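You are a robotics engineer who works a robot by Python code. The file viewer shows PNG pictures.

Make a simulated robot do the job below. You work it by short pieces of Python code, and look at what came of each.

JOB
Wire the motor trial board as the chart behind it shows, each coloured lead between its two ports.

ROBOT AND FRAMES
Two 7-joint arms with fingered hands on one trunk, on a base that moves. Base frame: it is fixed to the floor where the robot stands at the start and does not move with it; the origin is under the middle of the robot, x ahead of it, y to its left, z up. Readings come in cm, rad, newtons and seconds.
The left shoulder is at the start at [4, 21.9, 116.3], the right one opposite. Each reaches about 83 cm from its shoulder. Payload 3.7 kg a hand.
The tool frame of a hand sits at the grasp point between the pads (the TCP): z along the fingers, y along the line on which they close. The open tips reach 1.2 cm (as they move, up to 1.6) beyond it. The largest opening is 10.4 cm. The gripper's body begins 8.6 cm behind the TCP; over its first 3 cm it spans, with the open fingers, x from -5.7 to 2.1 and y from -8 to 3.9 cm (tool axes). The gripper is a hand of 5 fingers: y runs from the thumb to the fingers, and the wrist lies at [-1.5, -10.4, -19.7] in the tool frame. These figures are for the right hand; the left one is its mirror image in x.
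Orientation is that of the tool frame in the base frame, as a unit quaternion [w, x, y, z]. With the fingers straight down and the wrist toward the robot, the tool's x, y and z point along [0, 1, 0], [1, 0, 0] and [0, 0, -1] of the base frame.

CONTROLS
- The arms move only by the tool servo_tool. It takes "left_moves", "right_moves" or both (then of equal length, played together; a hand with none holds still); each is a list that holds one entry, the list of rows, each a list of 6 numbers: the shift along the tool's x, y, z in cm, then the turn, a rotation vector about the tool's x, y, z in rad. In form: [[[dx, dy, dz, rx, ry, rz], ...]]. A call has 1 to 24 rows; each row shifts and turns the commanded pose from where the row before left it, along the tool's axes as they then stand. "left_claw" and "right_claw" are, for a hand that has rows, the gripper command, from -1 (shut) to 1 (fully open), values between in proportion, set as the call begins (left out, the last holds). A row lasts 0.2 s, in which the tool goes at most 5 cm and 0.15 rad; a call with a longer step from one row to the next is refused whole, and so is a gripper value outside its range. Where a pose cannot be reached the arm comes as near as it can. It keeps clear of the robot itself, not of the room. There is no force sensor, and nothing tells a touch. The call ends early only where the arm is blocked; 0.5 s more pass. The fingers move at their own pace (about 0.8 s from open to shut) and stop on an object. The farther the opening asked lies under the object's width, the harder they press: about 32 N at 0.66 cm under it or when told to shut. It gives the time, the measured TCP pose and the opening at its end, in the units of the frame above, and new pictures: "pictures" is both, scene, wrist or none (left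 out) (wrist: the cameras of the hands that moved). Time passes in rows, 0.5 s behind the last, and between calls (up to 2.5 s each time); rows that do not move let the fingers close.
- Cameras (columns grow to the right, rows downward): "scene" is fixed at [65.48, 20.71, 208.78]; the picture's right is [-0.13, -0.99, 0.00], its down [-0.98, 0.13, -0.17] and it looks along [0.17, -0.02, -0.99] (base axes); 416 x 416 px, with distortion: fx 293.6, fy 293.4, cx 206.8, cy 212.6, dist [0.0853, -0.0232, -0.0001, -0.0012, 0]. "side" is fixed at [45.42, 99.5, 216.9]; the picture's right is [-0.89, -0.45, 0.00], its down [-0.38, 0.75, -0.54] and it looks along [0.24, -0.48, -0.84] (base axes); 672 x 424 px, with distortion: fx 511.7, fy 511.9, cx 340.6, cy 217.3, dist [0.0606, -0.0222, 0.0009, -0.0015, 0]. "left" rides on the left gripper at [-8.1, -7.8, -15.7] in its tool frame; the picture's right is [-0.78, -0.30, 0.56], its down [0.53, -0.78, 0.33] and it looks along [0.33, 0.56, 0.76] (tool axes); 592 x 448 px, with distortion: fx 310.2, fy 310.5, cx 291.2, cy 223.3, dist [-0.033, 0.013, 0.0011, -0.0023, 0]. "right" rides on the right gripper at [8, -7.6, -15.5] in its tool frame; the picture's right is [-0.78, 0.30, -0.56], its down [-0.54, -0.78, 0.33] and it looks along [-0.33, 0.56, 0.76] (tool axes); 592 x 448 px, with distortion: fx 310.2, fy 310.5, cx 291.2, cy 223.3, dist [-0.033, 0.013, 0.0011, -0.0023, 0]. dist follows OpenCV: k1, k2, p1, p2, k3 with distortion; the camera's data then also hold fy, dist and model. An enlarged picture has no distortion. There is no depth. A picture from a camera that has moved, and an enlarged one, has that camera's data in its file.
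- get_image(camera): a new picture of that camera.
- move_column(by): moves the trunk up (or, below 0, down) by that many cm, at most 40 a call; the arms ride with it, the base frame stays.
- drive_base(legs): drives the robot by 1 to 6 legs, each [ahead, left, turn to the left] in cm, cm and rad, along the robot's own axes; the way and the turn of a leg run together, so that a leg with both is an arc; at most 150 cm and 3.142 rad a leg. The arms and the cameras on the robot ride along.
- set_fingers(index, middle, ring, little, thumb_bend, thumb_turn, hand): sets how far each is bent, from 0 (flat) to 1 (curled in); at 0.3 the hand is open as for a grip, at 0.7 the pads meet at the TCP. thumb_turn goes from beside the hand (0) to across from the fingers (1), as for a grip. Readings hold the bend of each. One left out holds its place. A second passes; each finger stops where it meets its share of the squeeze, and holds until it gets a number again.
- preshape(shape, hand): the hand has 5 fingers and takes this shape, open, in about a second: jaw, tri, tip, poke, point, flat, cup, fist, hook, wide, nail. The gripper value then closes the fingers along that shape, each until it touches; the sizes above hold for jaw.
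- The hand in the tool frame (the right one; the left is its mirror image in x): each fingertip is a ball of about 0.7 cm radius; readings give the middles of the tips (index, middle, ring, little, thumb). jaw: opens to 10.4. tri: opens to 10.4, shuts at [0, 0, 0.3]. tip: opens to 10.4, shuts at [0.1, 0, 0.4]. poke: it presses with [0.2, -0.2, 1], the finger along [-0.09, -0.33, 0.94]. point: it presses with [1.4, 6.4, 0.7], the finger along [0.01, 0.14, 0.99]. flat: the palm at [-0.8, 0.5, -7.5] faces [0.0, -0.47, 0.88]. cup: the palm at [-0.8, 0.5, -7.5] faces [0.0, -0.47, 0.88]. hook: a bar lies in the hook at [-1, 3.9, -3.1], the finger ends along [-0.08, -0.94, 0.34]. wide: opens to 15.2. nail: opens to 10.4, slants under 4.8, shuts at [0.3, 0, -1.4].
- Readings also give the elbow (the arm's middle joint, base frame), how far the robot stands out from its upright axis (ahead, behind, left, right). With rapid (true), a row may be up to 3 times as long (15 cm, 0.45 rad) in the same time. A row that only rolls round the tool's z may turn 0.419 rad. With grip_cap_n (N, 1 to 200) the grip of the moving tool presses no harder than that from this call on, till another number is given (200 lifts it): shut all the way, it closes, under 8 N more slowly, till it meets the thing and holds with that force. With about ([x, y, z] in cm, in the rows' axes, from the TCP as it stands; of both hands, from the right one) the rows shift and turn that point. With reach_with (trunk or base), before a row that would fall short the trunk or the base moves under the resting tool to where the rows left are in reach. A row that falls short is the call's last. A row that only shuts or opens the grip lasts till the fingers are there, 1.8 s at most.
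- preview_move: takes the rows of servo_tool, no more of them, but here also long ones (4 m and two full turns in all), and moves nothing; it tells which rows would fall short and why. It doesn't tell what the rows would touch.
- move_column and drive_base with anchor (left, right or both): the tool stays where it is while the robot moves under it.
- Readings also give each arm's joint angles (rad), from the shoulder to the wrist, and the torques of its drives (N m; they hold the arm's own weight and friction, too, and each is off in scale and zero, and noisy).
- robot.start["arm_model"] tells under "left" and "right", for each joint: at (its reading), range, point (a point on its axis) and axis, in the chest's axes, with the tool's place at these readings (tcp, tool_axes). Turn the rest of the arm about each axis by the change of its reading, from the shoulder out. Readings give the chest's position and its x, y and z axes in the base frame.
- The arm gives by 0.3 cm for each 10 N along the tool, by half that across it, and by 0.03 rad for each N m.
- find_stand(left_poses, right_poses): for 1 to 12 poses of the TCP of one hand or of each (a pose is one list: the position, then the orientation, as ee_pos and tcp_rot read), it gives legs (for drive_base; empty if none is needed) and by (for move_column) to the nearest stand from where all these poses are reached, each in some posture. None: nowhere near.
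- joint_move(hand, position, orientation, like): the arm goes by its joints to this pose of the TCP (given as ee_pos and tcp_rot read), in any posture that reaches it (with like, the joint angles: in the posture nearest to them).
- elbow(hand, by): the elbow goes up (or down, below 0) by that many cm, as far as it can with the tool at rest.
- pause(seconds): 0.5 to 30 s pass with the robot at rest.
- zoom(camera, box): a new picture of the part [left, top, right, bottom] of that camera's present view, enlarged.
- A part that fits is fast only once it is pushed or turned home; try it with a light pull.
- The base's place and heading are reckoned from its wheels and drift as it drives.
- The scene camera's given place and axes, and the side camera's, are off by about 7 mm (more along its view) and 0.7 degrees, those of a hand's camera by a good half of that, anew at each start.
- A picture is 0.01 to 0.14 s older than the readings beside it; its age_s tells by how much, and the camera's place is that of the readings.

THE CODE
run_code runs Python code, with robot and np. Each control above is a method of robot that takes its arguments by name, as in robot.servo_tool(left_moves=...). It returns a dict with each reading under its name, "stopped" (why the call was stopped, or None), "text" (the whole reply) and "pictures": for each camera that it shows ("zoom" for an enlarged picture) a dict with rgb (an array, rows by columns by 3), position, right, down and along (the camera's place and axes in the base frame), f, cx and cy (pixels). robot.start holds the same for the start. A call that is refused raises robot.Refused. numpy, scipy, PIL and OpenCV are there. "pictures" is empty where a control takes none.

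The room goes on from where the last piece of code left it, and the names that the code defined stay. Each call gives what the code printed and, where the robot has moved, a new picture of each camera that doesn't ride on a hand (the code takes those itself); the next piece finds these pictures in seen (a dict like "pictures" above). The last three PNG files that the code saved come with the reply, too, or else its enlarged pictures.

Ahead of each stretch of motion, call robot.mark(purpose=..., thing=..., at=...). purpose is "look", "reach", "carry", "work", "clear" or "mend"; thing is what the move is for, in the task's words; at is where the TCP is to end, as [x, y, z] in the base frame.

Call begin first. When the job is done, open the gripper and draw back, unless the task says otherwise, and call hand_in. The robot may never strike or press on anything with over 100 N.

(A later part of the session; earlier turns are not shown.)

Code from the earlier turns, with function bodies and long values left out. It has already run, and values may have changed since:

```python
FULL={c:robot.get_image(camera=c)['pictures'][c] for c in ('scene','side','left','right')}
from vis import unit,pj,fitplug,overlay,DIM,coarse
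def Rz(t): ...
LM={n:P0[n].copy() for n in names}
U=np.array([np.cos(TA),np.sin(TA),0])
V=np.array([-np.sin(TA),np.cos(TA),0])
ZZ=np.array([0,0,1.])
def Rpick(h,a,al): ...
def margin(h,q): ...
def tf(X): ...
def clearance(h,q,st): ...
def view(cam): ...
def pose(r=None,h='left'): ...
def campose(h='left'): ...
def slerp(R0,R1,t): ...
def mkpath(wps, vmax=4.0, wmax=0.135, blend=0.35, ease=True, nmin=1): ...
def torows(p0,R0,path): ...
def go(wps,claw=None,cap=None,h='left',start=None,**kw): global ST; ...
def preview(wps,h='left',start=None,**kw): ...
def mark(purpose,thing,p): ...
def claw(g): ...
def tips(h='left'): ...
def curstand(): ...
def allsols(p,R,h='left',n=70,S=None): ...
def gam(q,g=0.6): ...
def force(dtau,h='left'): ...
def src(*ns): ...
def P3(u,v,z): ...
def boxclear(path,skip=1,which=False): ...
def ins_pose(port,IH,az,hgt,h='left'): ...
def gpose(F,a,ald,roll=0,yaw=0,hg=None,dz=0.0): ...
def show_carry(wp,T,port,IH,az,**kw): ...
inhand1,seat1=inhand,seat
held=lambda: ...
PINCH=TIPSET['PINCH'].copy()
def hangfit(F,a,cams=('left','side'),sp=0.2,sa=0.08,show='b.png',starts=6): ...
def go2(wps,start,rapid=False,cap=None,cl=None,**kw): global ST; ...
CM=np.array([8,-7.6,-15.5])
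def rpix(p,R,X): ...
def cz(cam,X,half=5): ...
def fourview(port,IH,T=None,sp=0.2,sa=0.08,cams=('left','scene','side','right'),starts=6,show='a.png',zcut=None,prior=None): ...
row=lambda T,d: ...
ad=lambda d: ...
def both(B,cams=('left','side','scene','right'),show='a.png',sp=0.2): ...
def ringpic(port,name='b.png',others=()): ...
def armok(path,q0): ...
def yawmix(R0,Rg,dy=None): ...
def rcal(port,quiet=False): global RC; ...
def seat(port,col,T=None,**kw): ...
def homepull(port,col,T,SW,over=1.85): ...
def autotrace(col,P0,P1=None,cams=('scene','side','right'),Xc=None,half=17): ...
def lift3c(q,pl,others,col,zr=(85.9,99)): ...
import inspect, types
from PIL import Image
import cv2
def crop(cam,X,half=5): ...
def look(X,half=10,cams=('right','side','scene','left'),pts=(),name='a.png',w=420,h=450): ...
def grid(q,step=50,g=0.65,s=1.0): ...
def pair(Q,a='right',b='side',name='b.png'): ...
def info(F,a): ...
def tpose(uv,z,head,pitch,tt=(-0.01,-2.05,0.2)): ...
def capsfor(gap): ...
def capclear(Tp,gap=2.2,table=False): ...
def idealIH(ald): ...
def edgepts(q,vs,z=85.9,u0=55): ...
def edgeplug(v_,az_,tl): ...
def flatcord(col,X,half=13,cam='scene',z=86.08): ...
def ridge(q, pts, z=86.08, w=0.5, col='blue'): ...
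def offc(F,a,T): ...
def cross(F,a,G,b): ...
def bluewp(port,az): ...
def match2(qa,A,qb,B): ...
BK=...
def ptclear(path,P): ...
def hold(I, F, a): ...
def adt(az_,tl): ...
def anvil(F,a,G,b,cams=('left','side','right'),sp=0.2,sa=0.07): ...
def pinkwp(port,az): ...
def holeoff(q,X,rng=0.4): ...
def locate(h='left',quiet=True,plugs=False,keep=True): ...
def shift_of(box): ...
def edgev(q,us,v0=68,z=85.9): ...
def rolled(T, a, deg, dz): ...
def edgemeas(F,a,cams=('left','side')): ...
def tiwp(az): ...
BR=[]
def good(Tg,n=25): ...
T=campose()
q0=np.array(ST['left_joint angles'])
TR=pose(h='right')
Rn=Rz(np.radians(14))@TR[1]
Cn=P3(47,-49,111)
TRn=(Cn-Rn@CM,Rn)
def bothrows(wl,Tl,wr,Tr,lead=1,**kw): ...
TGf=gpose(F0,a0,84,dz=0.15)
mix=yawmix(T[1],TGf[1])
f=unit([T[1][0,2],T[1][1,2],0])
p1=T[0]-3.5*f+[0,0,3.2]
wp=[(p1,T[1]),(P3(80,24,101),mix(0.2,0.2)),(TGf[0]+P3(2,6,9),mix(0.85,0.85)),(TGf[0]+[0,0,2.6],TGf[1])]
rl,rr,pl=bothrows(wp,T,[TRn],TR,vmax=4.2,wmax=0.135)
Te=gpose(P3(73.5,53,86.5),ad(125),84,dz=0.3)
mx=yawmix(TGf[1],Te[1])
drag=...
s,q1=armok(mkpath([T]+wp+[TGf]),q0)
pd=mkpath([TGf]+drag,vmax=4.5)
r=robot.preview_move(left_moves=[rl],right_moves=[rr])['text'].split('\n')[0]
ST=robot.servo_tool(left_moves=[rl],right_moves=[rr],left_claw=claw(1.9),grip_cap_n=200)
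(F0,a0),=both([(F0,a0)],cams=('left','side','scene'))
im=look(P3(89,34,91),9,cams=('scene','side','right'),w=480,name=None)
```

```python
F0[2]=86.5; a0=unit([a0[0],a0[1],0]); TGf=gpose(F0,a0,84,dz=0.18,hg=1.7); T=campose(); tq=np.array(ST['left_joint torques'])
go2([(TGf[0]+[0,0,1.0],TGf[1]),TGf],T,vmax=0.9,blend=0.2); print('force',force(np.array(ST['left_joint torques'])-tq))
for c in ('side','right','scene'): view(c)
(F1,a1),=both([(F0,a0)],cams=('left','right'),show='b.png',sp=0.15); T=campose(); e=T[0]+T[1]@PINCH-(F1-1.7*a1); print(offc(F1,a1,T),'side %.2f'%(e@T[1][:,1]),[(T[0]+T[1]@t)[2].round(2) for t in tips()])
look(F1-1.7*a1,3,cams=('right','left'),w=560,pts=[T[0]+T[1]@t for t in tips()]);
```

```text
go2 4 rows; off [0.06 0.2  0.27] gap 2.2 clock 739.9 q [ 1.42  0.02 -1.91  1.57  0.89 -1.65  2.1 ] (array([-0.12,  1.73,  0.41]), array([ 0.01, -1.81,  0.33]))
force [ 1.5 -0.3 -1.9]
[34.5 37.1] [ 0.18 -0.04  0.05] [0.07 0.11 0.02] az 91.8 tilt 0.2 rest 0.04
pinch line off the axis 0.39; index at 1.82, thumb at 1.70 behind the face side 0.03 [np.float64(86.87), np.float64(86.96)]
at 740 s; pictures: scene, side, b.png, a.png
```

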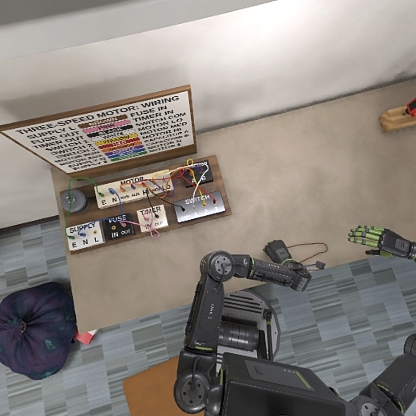

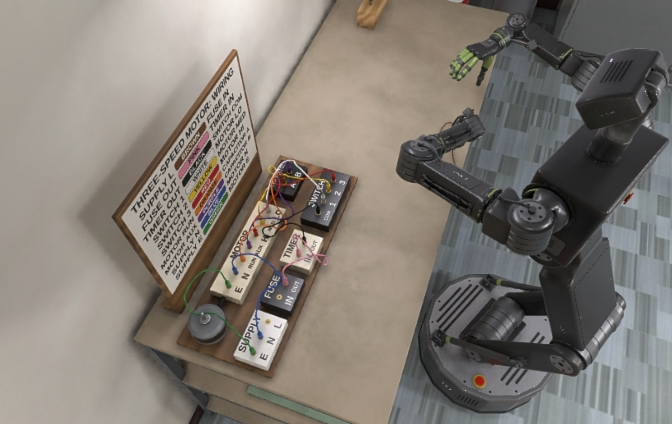

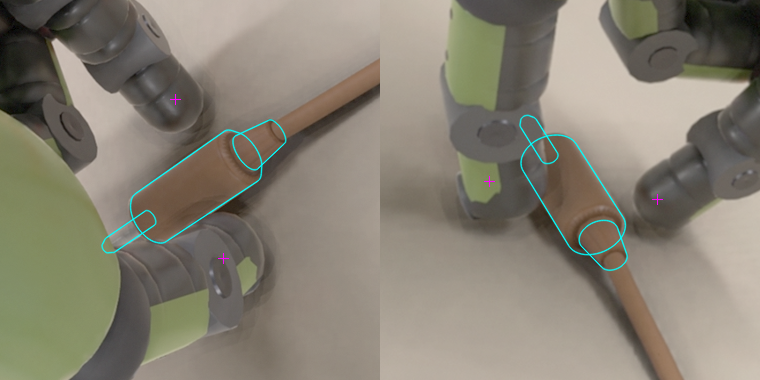

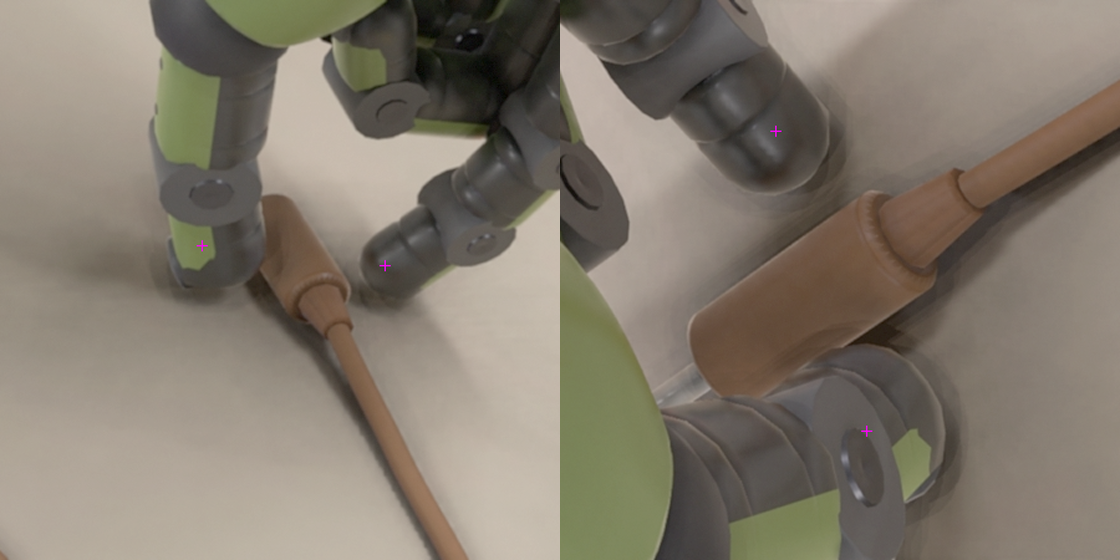

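```python
T=campose(); If=(T[1].T@(F1+0.15*ZZ-T[0]),T[1].T@a1)
dy=np.radians(158)-np.arctan2(a1@V,a1@U); Rx=Rz(dy)@T[1]; ax=Rx@If[1]; Fx=P3(69.5,67.0,86.5+0.45)+1.75*ax; Tx=(Fx-Rx@If[0],Rx)
def dragwp(T): 
    mx=yawmix(T[1],Rx); return [(T[0]+P3(2,0.5,1.7),mx(0.02,0)),(P3(77,-8,88.8),mx(0.1,0)),(P3(78,12,88.8),mx(0.25,0.3)),(P3(75,42,88.8),mx(0.6,0.8)),(Tx[0]+P3(0.6,-3,1.0),mx(0.97,1)),Tx]
pd=mkpath([T]+dragwp(T),vmax=4.8,wmax=0.13); s,q1=armok(pd,ST['left_joint angles']); print(len(pd),s,q1.round(2),boxclear(pd,1,True))
Tq=rolled(gpose(Fx-0.45*ZZ,ax,47,hg=1.75),ax,11,0); print(armok(mkpath([Tx,Tq]),q1))
r=preview(dragwp(T)+[Tq],start=T)['text'].split('\n')[0]; print(r[:300]); assert r.startswith('every') and len(pd)<=24
mark('carry','brown lead across to the left, to the table edge for a full pinch',Tx[0])
ST=robot.servo_tool(left_moves=[[row(T,-0.2*ZZ),[0.]*6]],left_claw=-1,grip_cap_n=3.5); print('shut',ST['left_finger_gap'],tips())
view('left'); T=campose(); If=(T[1].T@(F1-T[0]),T[1].T@a1); print(offc(F1,a1,T)); assert tips()[0][1]-tips()[1][1]>1.9
go2(dragwp(T),T,vmax=4.8,wmax=0.13); print(held())
for c in ('side','right','scene','left'): view(c)
T=campose(); F2,a2,e,n=hangfit(T[0]+T[1]@If[0],T[1]@If[1],cams=('left','side'),sp=0.2,sa=0.12,starts=10); info(F2,a2); T=campose(); print(offc(F2,a2,T),'pinch at',tf(F2-1.8*a2),[(T[0]+T[1]@t)[2].round(2) for t in tips()])
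look(F2-1.85*a2,3.5,pts=[P3(u_,67.45,85.9) for u_ in (65,66,67,68,69,70,71,72)],w=440);
```

```text
20 e 0.00 mg 0.36 ac 7.6@0/20 [ 1.16  1.91 -1.88  1.59  0.89 -0.92  1.72] (2.39, 19, (10, 7))
('e 0.00 mg 0.61 ac 9.9@5/6', array([ 1.004,  1.505, -1.688,  1.102,  1.137, -1.399,  1.094]))
every row is in reach
shut 0.81 (array([-0.13,  1.17,  0.54]), array([-0.01, -1.2 ,  0.34]))
pinch line off the axis 0.20; index at 1.98, thumb at 1.88 behind the face
go2 20 rows; off [-0.14  0.27 -0.07] gap 0.43 clock 745.8 q [ 1.63  2.   -2.11  1.6   0.79 -1.09  1.55] (array([-0.14,  0.88,  0.41]), array([-0.01, -1.2 ,  0.34]))
True
hangfit [24.2  0. ] [-0. -0. -0.] rest 0.09 tips inside of axis 0.34 side 0.12 along 0.18 [ 1.   -0.    0.08]
F [67.88 67.56] 86.67 az 157.9 tilt 2.0 rest 0.09 pinch above table 0.70
pinch line off the axis 0.30; index at 1.78, thumb at 1.65 behind the face pinch at [69.546 66.88 ] [np.float64(86.86), np.float64(86.96)]
at 746 s; pictures: scene, side, b.png, a.png
```

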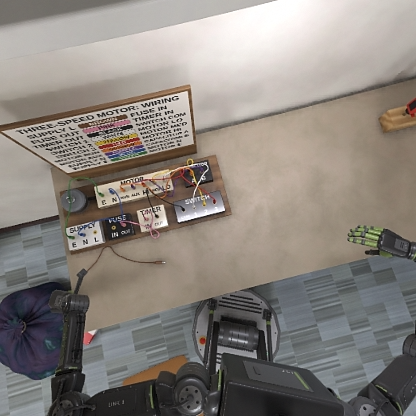

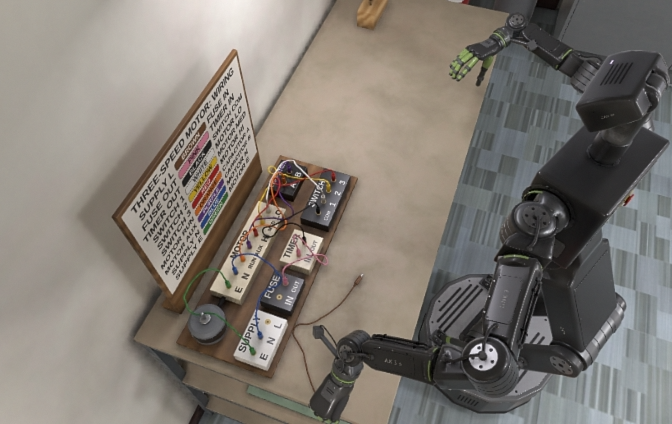

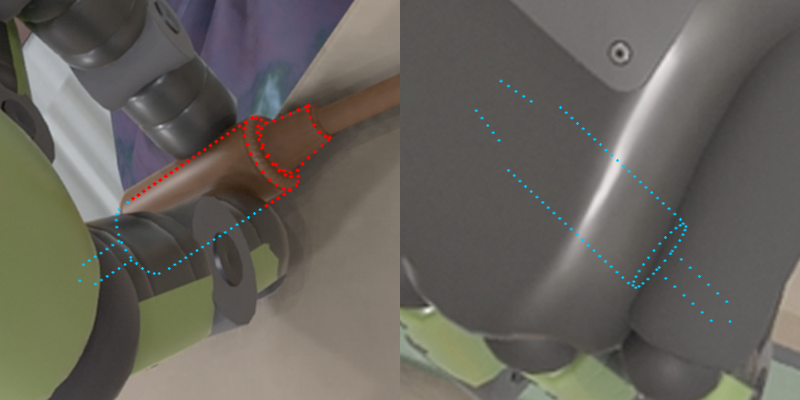

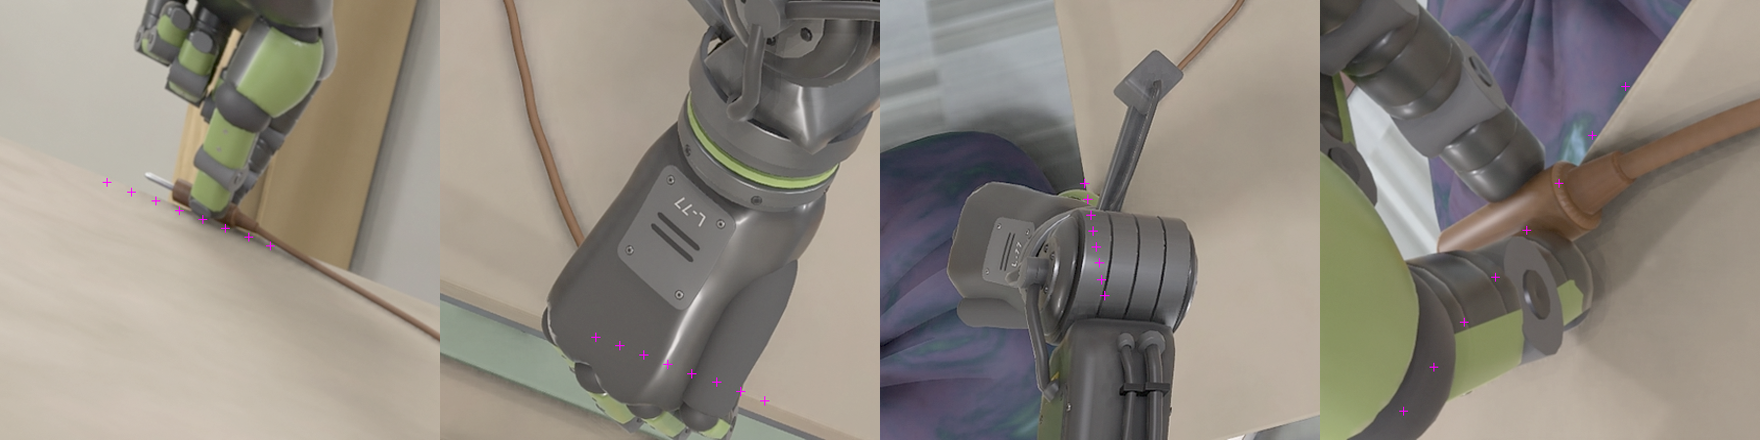

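```python
def ringshow(ports=('FI','SL'),name='c.png'):
    view('right'); q=cz('right',(LM['FI']+LM['SL'])/2+[0,0,1],7); im=cv2.resize(gam(q,0.7)['rgb'],None,fx=2.5,fy=2.5,interpolation=cv2.INTER_CUBIC); th=np.linspace(0,2*np.pi,16)
    for k in ports:
        for uv in pj(q,LM[k]+0.77*np.c_[np.cos(th),np.sin(th),0*th]): cv2.circle(im,tuple(int(round(x*2.5+0.75)) for x in uv),1,(255,0,0),-1)
    x,y=(pj(q,(LM['FI']+LM['SL'])[None]/2)[0]*2.5).astype(int); im=im[max(0,y-250):y+200,max(0,x-350):x+350]
    if name: Image.fromarray(im).save(name)
    return im
i0=ringshow(name=None); rcal('FI'); rcal('SL'); rcal('FI'); Image.fromarray(np.hstack([i0,ringshow(name=None)])).save('c.png')
F2,a2,e,n=hangfit(F2,a2,cams=('left','right'),sp=0.2,sa=0.08,starts=10); info(F2,a2); T=campose(); print(offc(F2,a2,T),'pinch at',tf(F2-1.8*a2),[(T[0]+T[1]@t)[2].round(2) for t in tips()])
print('edge in left',edgev(cz('left',P3(72.5,67.4,85.9),3),[71.8,72.5,73.2,74],67.4))
look(F2-1.85*a2,3.5,pts=[P3(u_,67.4,85.9) for u_ in (65,66,67,68,69,70,71,72)],w=600,cams=('right','left'));
```

```text
rcal: no ring
rcal [('SL', [0.02, -0.36], 0.16)] [-0.01 -0.15 -0.6 ]
rcal: no ring
hangfit [27.4 37. ] [-0.01 -0.   -0.01] rest -0.06 tips inside of axis 0.51 side 0.06 along 0.06 [ 0.99 -0.01  0.1 ]
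F [67.79 67.64] 86.47 az 158.7 tilt 1.1 rest -0.06 pinch above table 0.54
pinch line off the axis 0.47; index at 1.91, thumb at 1.76 behind the face pinch at [69.464 66.985] [np.float64(86.86), np.float64(86.96)]
edge in left [67.36, 67.36, 67.34, 67.34]
at 746 s; pictures: c.png, b.png, a.png
```

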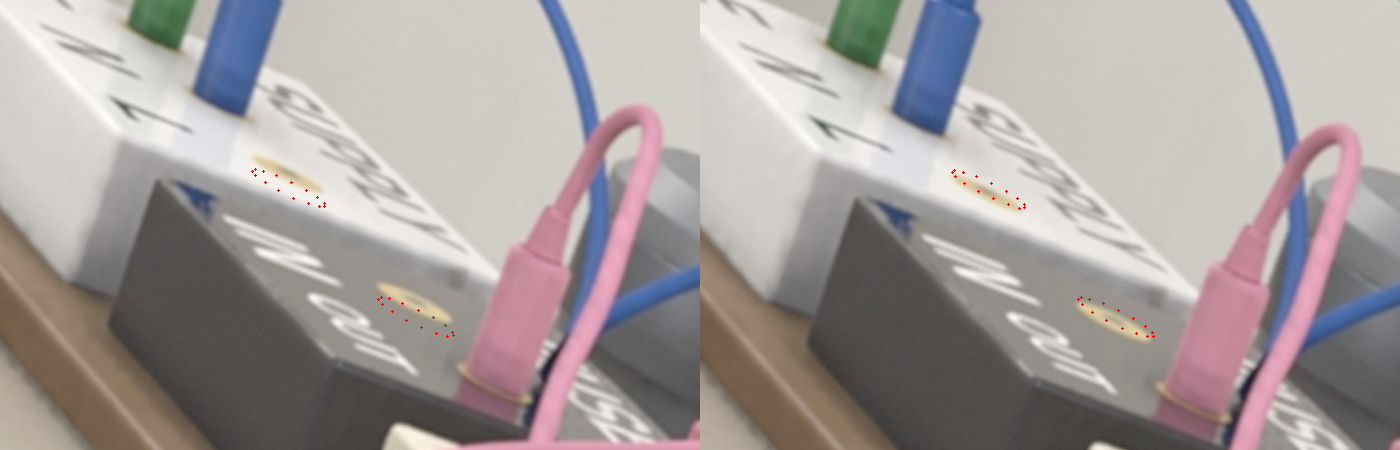

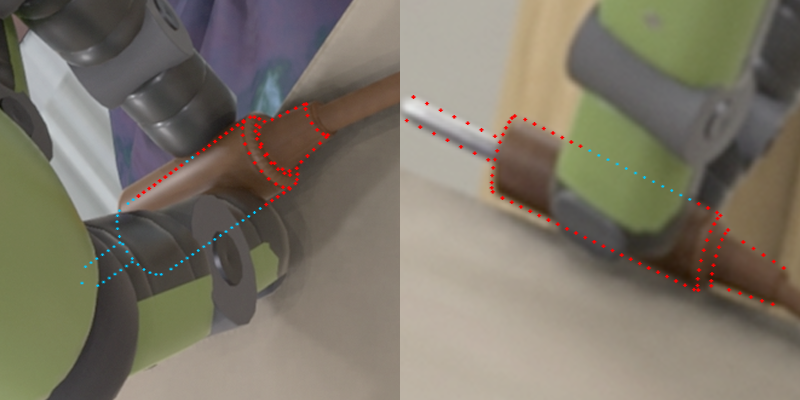

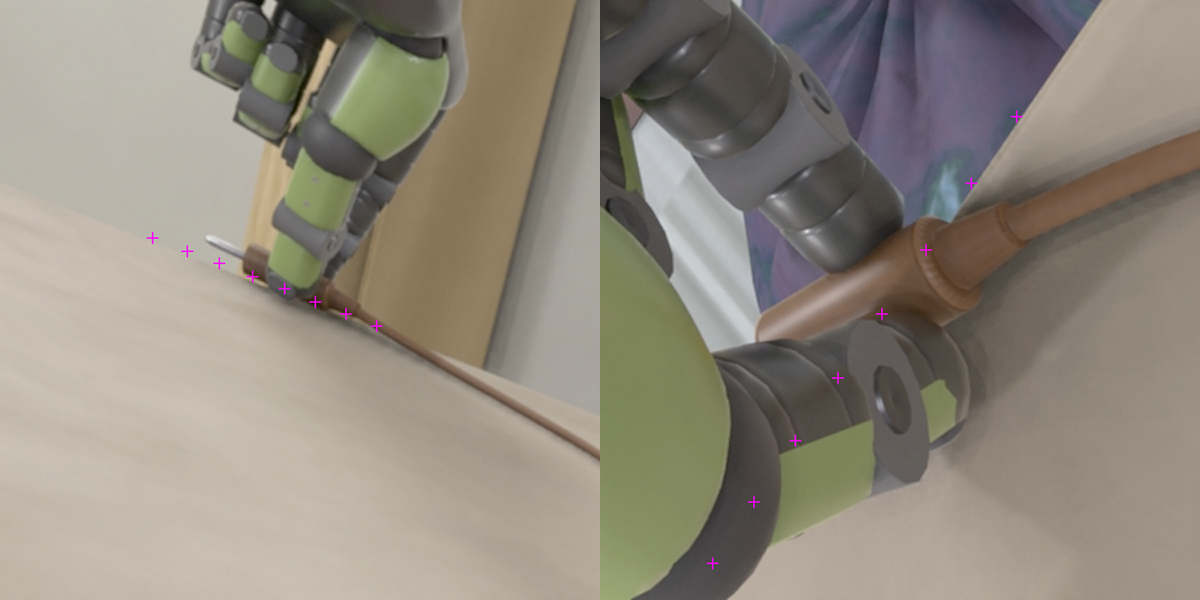

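```python
T=campose(); ah=unit([a2[0],a2[1],0]); Pm=T[0]+T[1]@PINCH; G_=F2-1.8*a2+0.24*V; G_[2]=86.5
Ta=(T[0]+0.24*V-0.2*ZZ,T[1]); R47=Rpick('left',ah,np.radians(47)); Tb=rolled((Pm+0.24*V-R47@PINCH,R47),ah,11,-0.42); print(preview([Ta,Tb],start=T)['text'][:60])
mark('work','brown plug: seat it deeper in the pinch',Tb[0]); tq=np.array(ST['left_joint torques'])
def about(Ta,Tb,n):
    Pa,Pb=Ta[0]+Ta[1]@PINCH,Tb[0]+Tb[1]@PINCH; out=[]
    for k in range(1,n+1):
        t=k/n; t=0.5*t+0.5*(3*t*t-2*t**3); R_=slerp(Ta[1],Tb[1],t); out.append((Pa+(Pb-Pa)*t-R_@PINCH,R_))
    return out
rows=torows(*T,[Ta]+about(Ta,Tb,7))
ST=robot.servo_tool(left_moves=[rows],left_claw=-1,grip_cap_n=1.2); print(len(rows),ST['stopped'],tips(),force(np.array(ST['left_joint torques'])-tq))
F2,a2=edgemeas(G_+1.8*ah,ah); print('pinch at',tf(F2-1.8*a2),'alpha',np.degrees(np.arccos(campose()[1][:,2]@a2)))
view('right'); view('scene'); look(F2-1.85*a2,3.5,pts=[P3(u_,67.4,85.9) for u_ in (65,66,67,68,69,70,71,72)],w=500,cams=('right','left','side'));
```

```text
every row is in reach
left fingertips at the last pose, as n
8 None (array([-0.13,  0.95,  0.46]), array([ 0.03, -1.32,  0.3 ])) [ 2.9 -2.4  0.1]
[34.9 41.2] [-0.11 -0.04  0.01] F [67.87 68.17] 86.53 az 153.5 tilt 1.1 rest 0.00 pinch above table 0.60
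pinch line off the axis -0.02; index at 1.67, thumb at 1.85 behind the face [np.float64(86.17), np.float64(86.84)]
pinch at [69.481 67.362] alpha 49.077505493729156
at 748 s; pictures: scene, side, b.png, a.png
```

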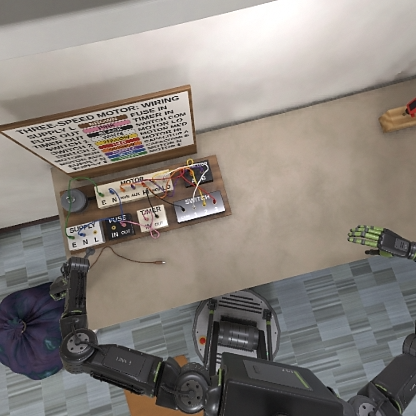

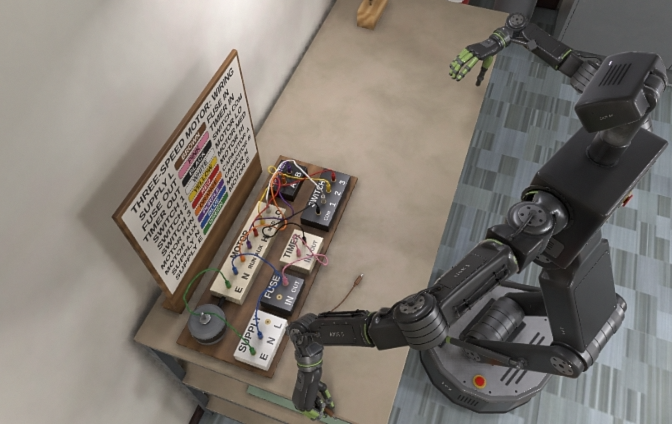

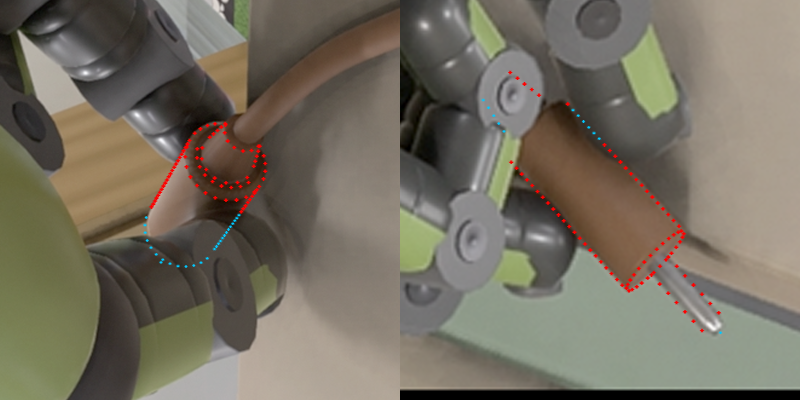

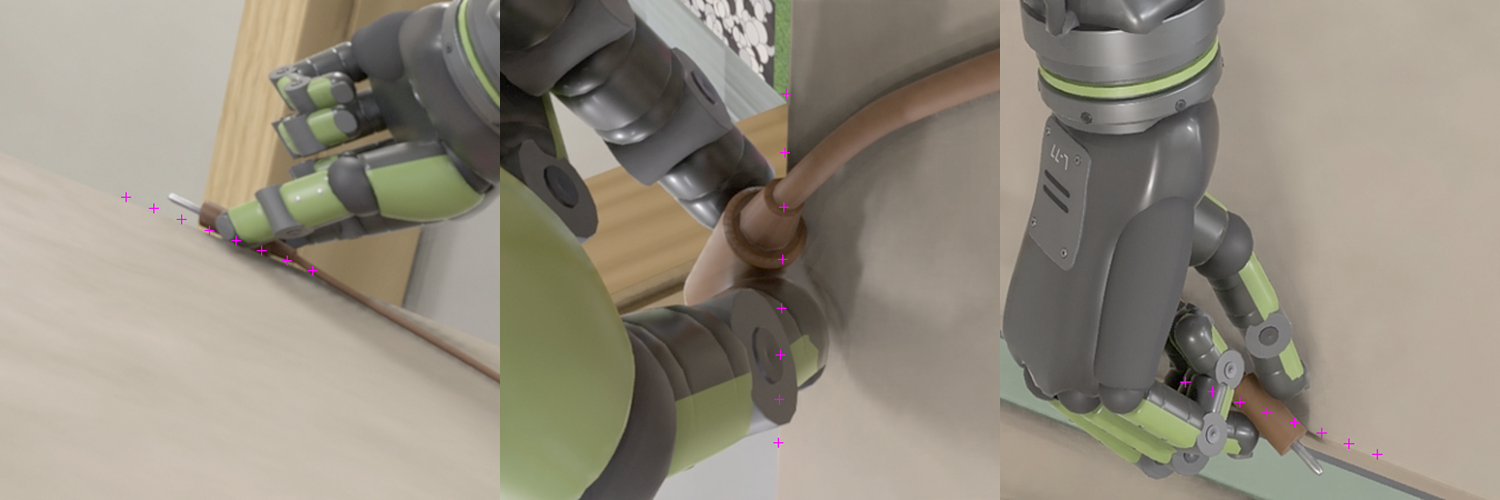

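```python
import time
T=campose(); IH=(T[1].T@(F2-T[0]),T[1].T@a2); print(IH, tf(T[0]))
mark('carry','brown lead to FUSE IN',ins_pose('FI',IH,-8,0.6)[0])
ST=robot.servo_tool(left_moves=[[row(T,0.05*ZZ),row(T,0.4*ZZ),row(T,0.9*ZZ)]],left_claw=-1,grip_cap_n=6)
print(ST['stopped'],ST['left_finger_gap'],tips())
T=campose(); F,a=T[0]+T[1]@IH[0],T[1]@IH[1]
F1,a1,e,n=hangfit(F,a,cams=('left','side')); T=campose(); print(offc(F1,a1,T)); info(F1,a1)
IH=(T[1].T@(F1-T[0]),T[1].T@a1); print(IH,np.degrees(np.arctan2(IH[1][0],IH[1][2])))
```

```text
(array([1.271, 0.066, 1.515]), array([0.751, 0.086, 0.655])) [69.693 67.435]
None 0.44 (array([-0.13,  0.95,  0.46]), array([-0.12, -1.24,  0.19]))
hangfit [35.9 37.1] [-0.13 -0.1  -0.04] rest 0.96 tips inside of axis 0.13 side 0.01 along 0.10 [0.8 0.  0.6]
pinch line off the axis 0.07; index at 1.76, thumb at 1.92 behind the face
F [67.9  68.18] 87.73 az 157.1 tilt 6.0 rest 0.96 pinch above table 1.63
(array([ 1.3  , -0.005,  1.49 ]), array([0.801, 0.005, 0.598])) 53.253367099191586
at 749 s; pictures: scene, side, b.png
```

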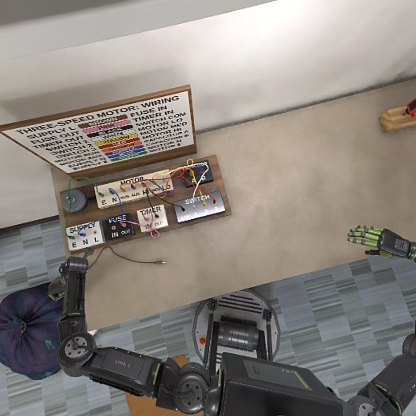

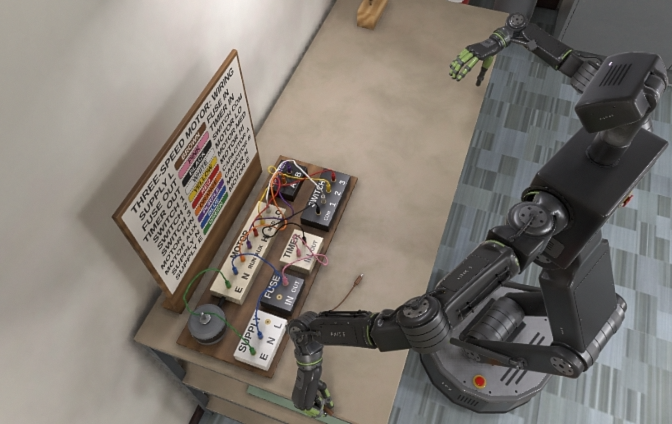

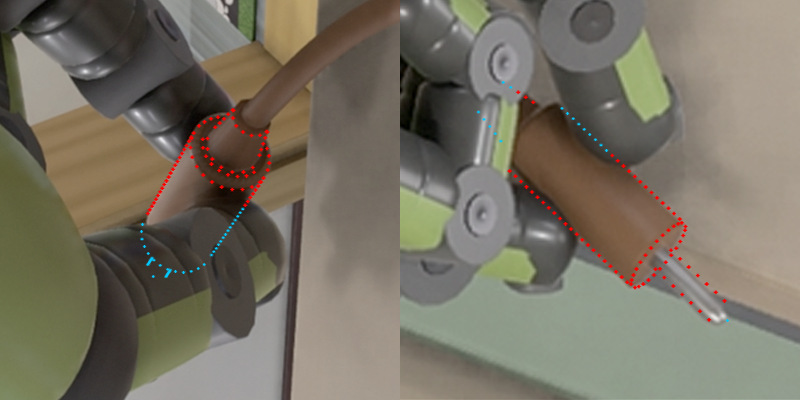

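```python
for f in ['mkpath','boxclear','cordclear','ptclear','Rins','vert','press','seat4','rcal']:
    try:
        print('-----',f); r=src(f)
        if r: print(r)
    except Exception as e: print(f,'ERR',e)
TG=campose()
for port in ['FI','SL']:
  for az in [-20,-10,-5,0,10]:
    pg,Rg=ins_pose(port,IH,az,0.6); mix=yawmix(TG[1],Rg)
    uvg=tf(pg)
    wp=[(P3(70.5,65.5,93),mix(0.1,0.15)),(P3(78,0.5*(65.5+uvg[1])+1,98.5),mix(0.55,0.65)),(pg+[0,0,3.0]-1.5*U,mix(0.97,1)),(pg,Rg)]
    print(port,end=' '); show_carry(wp,TG,port,IH,az,vmax=3.5,wmax=0.13)
```

```text
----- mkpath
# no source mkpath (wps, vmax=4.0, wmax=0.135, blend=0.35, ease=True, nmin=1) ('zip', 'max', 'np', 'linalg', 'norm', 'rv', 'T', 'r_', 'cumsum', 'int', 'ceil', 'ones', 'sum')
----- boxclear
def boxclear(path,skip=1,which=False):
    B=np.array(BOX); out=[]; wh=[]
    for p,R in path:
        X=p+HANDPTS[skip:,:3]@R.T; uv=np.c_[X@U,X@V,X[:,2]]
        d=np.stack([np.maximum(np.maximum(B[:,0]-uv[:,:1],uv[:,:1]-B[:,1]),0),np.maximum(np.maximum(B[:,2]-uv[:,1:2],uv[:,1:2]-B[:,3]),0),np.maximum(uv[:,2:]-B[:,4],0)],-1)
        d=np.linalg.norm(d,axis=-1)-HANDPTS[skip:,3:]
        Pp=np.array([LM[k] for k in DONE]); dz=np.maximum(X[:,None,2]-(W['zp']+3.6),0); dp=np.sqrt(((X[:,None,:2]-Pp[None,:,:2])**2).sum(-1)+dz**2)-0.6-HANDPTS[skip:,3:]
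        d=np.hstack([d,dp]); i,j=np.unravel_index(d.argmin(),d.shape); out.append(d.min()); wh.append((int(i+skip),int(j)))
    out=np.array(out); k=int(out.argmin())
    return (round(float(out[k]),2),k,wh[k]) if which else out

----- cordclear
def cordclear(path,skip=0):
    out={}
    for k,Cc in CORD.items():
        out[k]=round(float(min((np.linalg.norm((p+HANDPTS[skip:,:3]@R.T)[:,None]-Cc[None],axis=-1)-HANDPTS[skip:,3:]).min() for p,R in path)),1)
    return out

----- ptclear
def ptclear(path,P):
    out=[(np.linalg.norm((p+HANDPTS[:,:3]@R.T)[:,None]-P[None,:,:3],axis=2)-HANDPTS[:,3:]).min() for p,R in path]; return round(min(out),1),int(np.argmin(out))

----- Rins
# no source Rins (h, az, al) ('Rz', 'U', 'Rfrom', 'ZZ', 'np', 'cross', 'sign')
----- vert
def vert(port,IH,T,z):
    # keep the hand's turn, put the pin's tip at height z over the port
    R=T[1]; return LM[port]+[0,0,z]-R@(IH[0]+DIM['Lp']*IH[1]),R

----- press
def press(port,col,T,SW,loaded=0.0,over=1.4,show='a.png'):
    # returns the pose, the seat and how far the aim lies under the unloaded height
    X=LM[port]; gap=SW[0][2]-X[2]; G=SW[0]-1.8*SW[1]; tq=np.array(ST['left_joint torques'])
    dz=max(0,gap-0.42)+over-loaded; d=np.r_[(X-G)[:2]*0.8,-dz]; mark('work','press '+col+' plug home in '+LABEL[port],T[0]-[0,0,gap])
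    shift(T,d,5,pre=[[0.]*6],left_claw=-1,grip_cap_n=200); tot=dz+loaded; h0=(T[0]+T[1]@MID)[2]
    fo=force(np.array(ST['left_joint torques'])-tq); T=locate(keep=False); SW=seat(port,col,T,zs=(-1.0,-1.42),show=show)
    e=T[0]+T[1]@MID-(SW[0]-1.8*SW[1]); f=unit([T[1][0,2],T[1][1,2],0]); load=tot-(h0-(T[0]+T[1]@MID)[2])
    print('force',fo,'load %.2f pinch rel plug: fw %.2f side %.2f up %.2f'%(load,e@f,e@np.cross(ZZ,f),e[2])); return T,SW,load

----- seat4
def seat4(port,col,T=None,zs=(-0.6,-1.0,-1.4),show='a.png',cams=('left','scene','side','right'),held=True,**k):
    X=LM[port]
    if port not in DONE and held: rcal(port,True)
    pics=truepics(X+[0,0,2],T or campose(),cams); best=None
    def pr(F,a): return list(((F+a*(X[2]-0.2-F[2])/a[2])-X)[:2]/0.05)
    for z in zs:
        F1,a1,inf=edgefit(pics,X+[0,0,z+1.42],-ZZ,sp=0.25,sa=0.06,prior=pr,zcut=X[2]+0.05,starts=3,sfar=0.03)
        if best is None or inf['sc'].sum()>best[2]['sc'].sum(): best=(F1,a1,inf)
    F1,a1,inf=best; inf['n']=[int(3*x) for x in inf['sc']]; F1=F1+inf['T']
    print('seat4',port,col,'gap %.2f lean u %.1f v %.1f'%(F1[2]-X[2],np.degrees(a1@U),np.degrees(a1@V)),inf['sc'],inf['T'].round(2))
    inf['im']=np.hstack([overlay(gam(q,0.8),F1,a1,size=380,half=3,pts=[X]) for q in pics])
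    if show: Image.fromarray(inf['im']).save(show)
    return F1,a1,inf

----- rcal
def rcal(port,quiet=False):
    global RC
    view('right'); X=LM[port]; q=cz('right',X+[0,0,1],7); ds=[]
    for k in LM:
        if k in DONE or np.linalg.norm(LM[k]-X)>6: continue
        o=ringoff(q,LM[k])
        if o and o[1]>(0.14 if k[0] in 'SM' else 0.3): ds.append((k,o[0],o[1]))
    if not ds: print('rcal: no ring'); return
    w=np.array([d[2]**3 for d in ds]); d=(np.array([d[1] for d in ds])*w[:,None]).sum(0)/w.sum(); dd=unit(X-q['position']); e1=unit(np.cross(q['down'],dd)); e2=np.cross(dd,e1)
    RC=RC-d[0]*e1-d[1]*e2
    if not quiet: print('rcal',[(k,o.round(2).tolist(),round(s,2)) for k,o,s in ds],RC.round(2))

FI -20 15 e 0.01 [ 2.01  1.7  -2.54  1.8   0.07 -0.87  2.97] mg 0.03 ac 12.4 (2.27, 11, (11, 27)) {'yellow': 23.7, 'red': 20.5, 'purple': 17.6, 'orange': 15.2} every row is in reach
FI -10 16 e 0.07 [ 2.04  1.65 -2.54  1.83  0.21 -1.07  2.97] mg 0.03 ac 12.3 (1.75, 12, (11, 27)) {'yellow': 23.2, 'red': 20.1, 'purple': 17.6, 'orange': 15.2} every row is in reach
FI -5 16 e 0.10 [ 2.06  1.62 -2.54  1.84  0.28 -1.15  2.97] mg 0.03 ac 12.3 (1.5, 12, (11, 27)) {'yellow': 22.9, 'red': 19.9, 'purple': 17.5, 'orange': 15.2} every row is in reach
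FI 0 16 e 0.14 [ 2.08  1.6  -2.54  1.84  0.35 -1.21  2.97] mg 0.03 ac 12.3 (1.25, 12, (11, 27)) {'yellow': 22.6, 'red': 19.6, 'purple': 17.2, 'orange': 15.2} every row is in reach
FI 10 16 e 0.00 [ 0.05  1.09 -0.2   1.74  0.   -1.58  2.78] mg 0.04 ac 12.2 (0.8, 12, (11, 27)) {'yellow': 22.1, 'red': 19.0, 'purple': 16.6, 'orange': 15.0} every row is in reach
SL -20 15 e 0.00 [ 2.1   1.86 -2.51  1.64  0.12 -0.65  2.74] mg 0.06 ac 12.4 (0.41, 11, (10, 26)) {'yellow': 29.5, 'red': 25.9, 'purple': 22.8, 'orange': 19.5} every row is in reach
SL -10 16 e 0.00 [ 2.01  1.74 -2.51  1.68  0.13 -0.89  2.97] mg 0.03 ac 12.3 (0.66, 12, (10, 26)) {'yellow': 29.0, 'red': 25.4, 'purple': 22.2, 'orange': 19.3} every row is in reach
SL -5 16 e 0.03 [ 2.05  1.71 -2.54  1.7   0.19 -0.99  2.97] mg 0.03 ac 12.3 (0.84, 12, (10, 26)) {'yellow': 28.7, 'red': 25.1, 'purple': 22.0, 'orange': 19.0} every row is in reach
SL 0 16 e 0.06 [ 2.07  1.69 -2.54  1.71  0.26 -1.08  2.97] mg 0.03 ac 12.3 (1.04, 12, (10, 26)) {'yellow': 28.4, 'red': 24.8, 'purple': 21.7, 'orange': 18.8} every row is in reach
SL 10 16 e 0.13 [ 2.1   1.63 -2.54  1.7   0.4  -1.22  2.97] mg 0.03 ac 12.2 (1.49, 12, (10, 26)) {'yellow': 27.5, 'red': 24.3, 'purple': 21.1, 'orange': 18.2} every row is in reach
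at 749 s; pictures: scene, side
```

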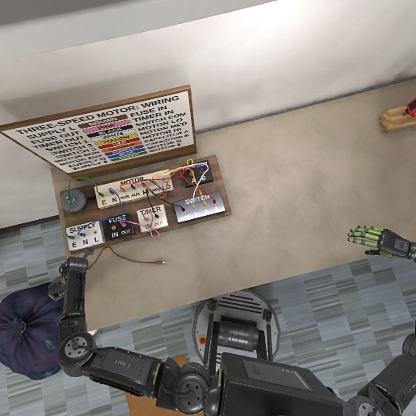

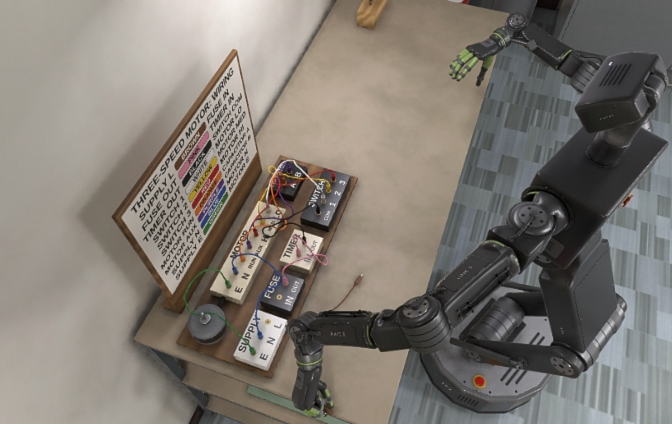

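```python
port='FI'; az=-14
pg,Rg=ins_pose(port,IH,az,0.7); mix=yawmix(TG[1],Rg); uvg=tf(pg)
wp=[(P3(70.5,65.5,93),mix(0.1,0.15)),(P3(78,0.5*(65.5+uvg[1])+1,98.0),mix(0.55,0.65)),(pg+[0,0,2.6]-1.8*U,mix(0.97,1)),(pg,Rg)]
ok=show_carry(wp,TG,port,IH,az,vmax=3.5,wmax=0.13)
path=mkpath([TG]+wp,vmax=3.5,wmax=0.13)
print([ (tf(p+R@(IH[0]+1.42*IH[1])).round(1).tolist(),round((p+R@(IH[0]+1.42*IH[1]))[2],1)) for p,R in path])
if ok:
    mark('carry','brown lead to FUSE IN',pg)
    go2(wp,TG,vmax=3.5,wmax=0.13)
    T,IH2,pics=fourview(port,IH,sp=.25,sa=.12,starts=10)
```

```text
-14 16 e 0.04 [ 2.03  1.67 -2.54  1.83  0.16 -1.    2.97] mg 0.03 ac 12.3 (2.0, 12, (11, 27)) {'yellow': 23.4, 'red': 20.4, 'purple': 17.6, 'orange': 15.2} every row is in reach
[([66.8, 68.2], np.float64(88.9)), ([67.2, 67.2], np.float64(90.9)), ([67.9, 66.0], np.float64(92.2)), ([69.1, 64.7], np.float64(92.6)), ([70.3, 63.3], np.float64(92.9)), ([71.6, 61.9], np.float64(93.3)), ([72.9, 60.5], np.float64(93.7)), ([74.3, 59.2], np.float64(94.2)), ([75.9, 57.6], np.float64(94.5)), ([77.8, 55.8], np.float64(94.6)), ([80.2, 53.7], np.float64(94.5)), ([82.8, 51.4], np.float64(94.2)), ([85.4, 49.1], np.float64(94.0)), ([88.1, 46.8], np.float64(93.8)), ([90.3, 45.6], np.float64(92.5)), ([91.3, 45.6], np.float64(91.2))]
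go2 16 rows; off [-0.44  0.12  0.49] gap 0.44 clock 755.5 q [ 2.98  2.56 -2.58  1.84  0.03 -1.05  1.82] (array([-0.13,  0.95,  0.46]), array([-0.12, -1.24,  0.19]))
locate: no marks
rcal: no ring
[29.5 39.5 29.7 38.7] [ 0.02 -0.04 -0.01] tip u -0.36 v 0.13 z 0.72 lean u 0.8 v 0.5 [1.51 0.13 1.73] [0.8  0.03 0.6 ]
at 756 s; pictures: scene, side, a.png
```

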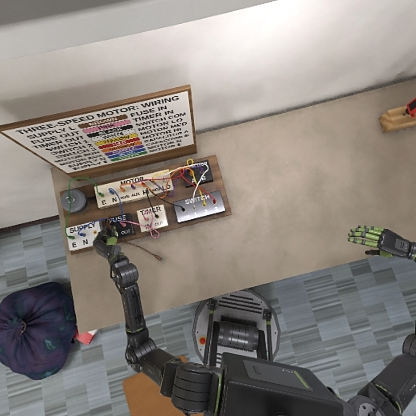

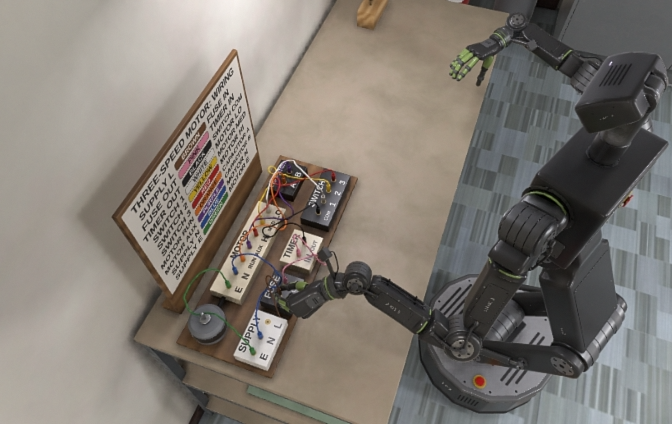

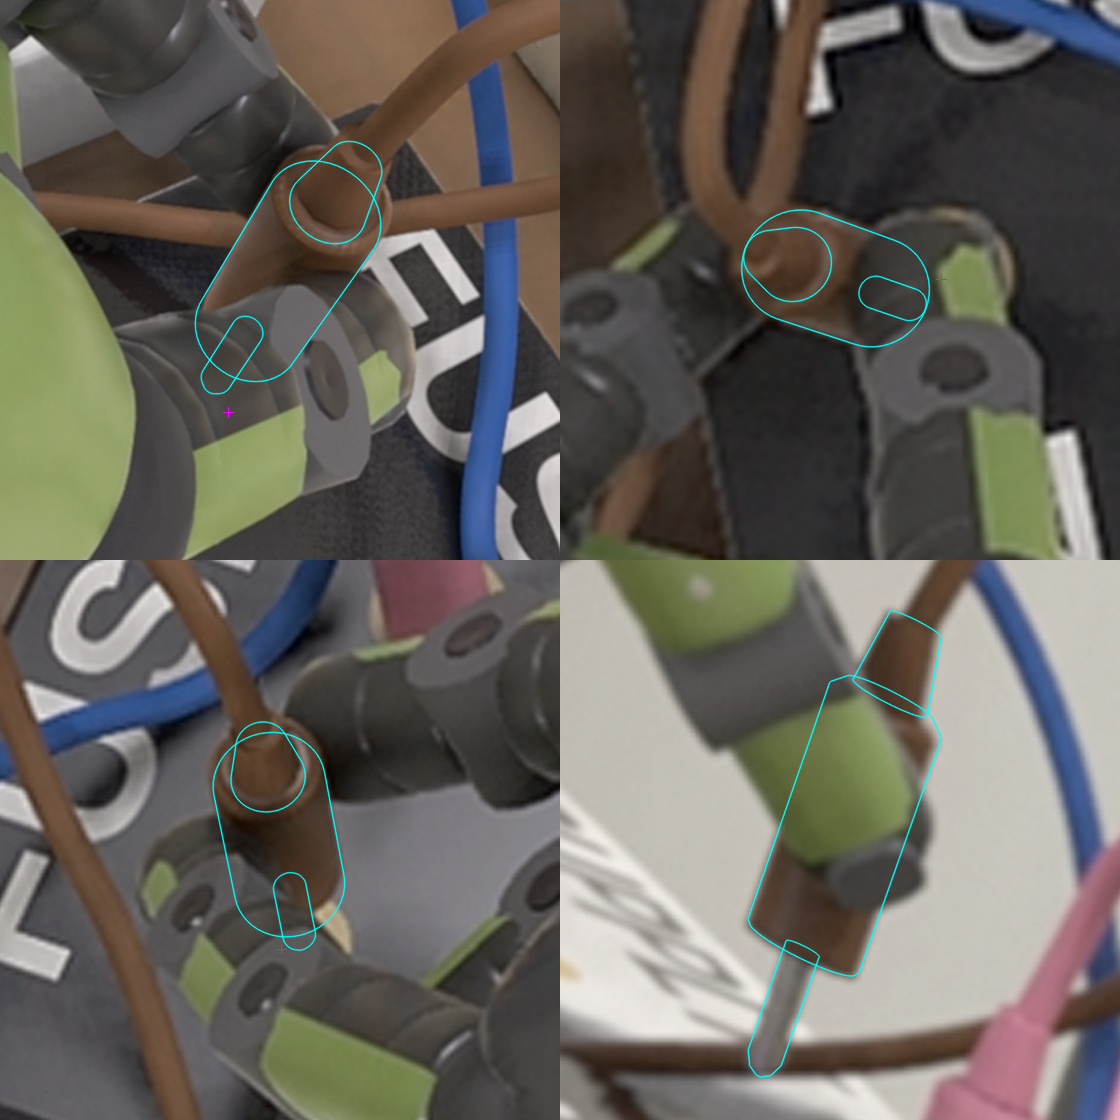

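```python
print(ST['left_elbow'] if 'left_elbow' in ST else [k for k in ST.keys()])
print([ (j['range']) for j in robot.start['arm_model']['left']['joints']] if 'joints' in robot.start['arm_model']['left'] else robot.start['arm_model']['left'].keys())
print(margin('left',np.array(ST['left_joint angles'])))
look(LM['FI']+[0,0,1],9,('left','scene','side','right'),[LM['FI'],LM['SL']],'a.png',520)
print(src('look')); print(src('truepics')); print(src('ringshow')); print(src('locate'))
```

```text
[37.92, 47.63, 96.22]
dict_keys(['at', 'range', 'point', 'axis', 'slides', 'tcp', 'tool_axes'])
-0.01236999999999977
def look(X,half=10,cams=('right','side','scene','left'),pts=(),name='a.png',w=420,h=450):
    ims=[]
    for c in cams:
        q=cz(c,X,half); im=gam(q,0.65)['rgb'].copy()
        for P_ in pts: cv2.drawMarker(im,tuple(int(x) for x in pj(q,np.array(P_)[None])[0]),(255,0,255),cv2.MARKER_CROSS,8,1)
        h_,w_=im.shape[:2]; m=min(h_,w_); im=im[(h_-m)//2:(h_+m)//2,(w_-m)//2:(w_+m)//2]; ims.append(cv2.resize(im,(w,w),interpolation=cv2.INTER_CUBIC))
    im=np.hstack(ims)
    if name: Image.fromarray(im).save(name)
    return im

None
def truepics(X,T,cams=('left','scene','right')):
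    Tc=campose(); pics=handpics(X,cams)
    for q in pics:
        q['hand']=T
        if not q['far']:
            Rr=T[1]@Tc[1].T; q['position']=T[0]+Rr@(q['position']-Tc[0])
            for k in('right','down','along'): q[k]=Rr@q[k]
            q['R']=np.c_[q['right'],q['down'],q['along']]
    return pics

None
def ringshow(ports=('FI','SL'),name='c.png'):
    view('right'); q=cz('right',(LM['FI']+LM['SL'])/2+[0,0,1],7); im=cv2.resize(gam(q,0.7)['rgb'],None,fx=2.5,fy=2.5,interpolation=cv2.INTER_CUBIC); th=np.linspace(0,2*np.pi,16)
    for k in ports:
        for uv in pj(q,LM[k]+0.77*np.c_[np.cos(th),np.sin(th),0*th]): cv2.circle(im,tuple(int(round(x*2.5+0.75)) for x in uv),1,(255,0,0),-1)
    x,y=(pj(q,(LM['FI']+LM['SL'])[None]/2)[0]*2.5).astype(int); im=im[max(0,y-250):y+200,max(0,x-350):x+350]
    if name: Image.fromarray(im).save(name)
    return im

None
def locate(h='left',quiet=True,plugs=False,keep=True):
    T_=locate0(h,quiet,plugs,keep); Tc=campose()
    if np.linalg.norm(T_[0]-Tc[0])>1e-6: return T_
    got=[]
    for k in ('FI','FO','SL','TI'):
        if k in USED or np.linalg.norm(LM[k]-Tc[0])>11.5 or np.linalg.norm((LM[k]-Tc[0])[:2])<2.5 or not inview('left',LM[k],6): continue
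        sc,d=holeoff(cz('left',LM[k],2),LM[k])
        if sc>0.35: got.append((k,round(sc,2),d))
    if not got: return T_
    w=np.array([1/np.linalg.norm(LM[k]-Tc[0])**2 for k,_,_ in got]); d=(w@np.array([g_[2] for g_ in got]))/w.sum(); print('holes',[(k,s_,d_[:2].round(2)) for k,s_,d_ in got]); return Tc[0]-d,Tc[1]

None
at 756 s; pictures: none, as the robot has not moved
```

```python
import os; print(os.getcwd(), os.path.getmtime('a.png')-time.time())
print(np.round(robot.start['arm_model']['left']['range'],2).tolist(), np.round(ST['left_joint angles'],2))
im=look(LM['FI']+[0,0,1],9,('left','scene','side','right'),[LM['FI'],LM['SL']],None,520)
Image.fromarray(np.vstack([im[:,:1040],im[:,1040:]])).save('b.png')
```

```text
/workdir/runs/start0 -10.183474063873291
[[-1.15, 2.97], [-0.4, 2.57], [-2.57, 2.57], [0.03, 2.51], [-2.86, 2.86], [-2.01, 2.01], [-3.0, 3.0]] [ 2.98  2.56 -2.58  1.84  0.03 -1.05  1.82]
at 756 s; pictures: b.png
```

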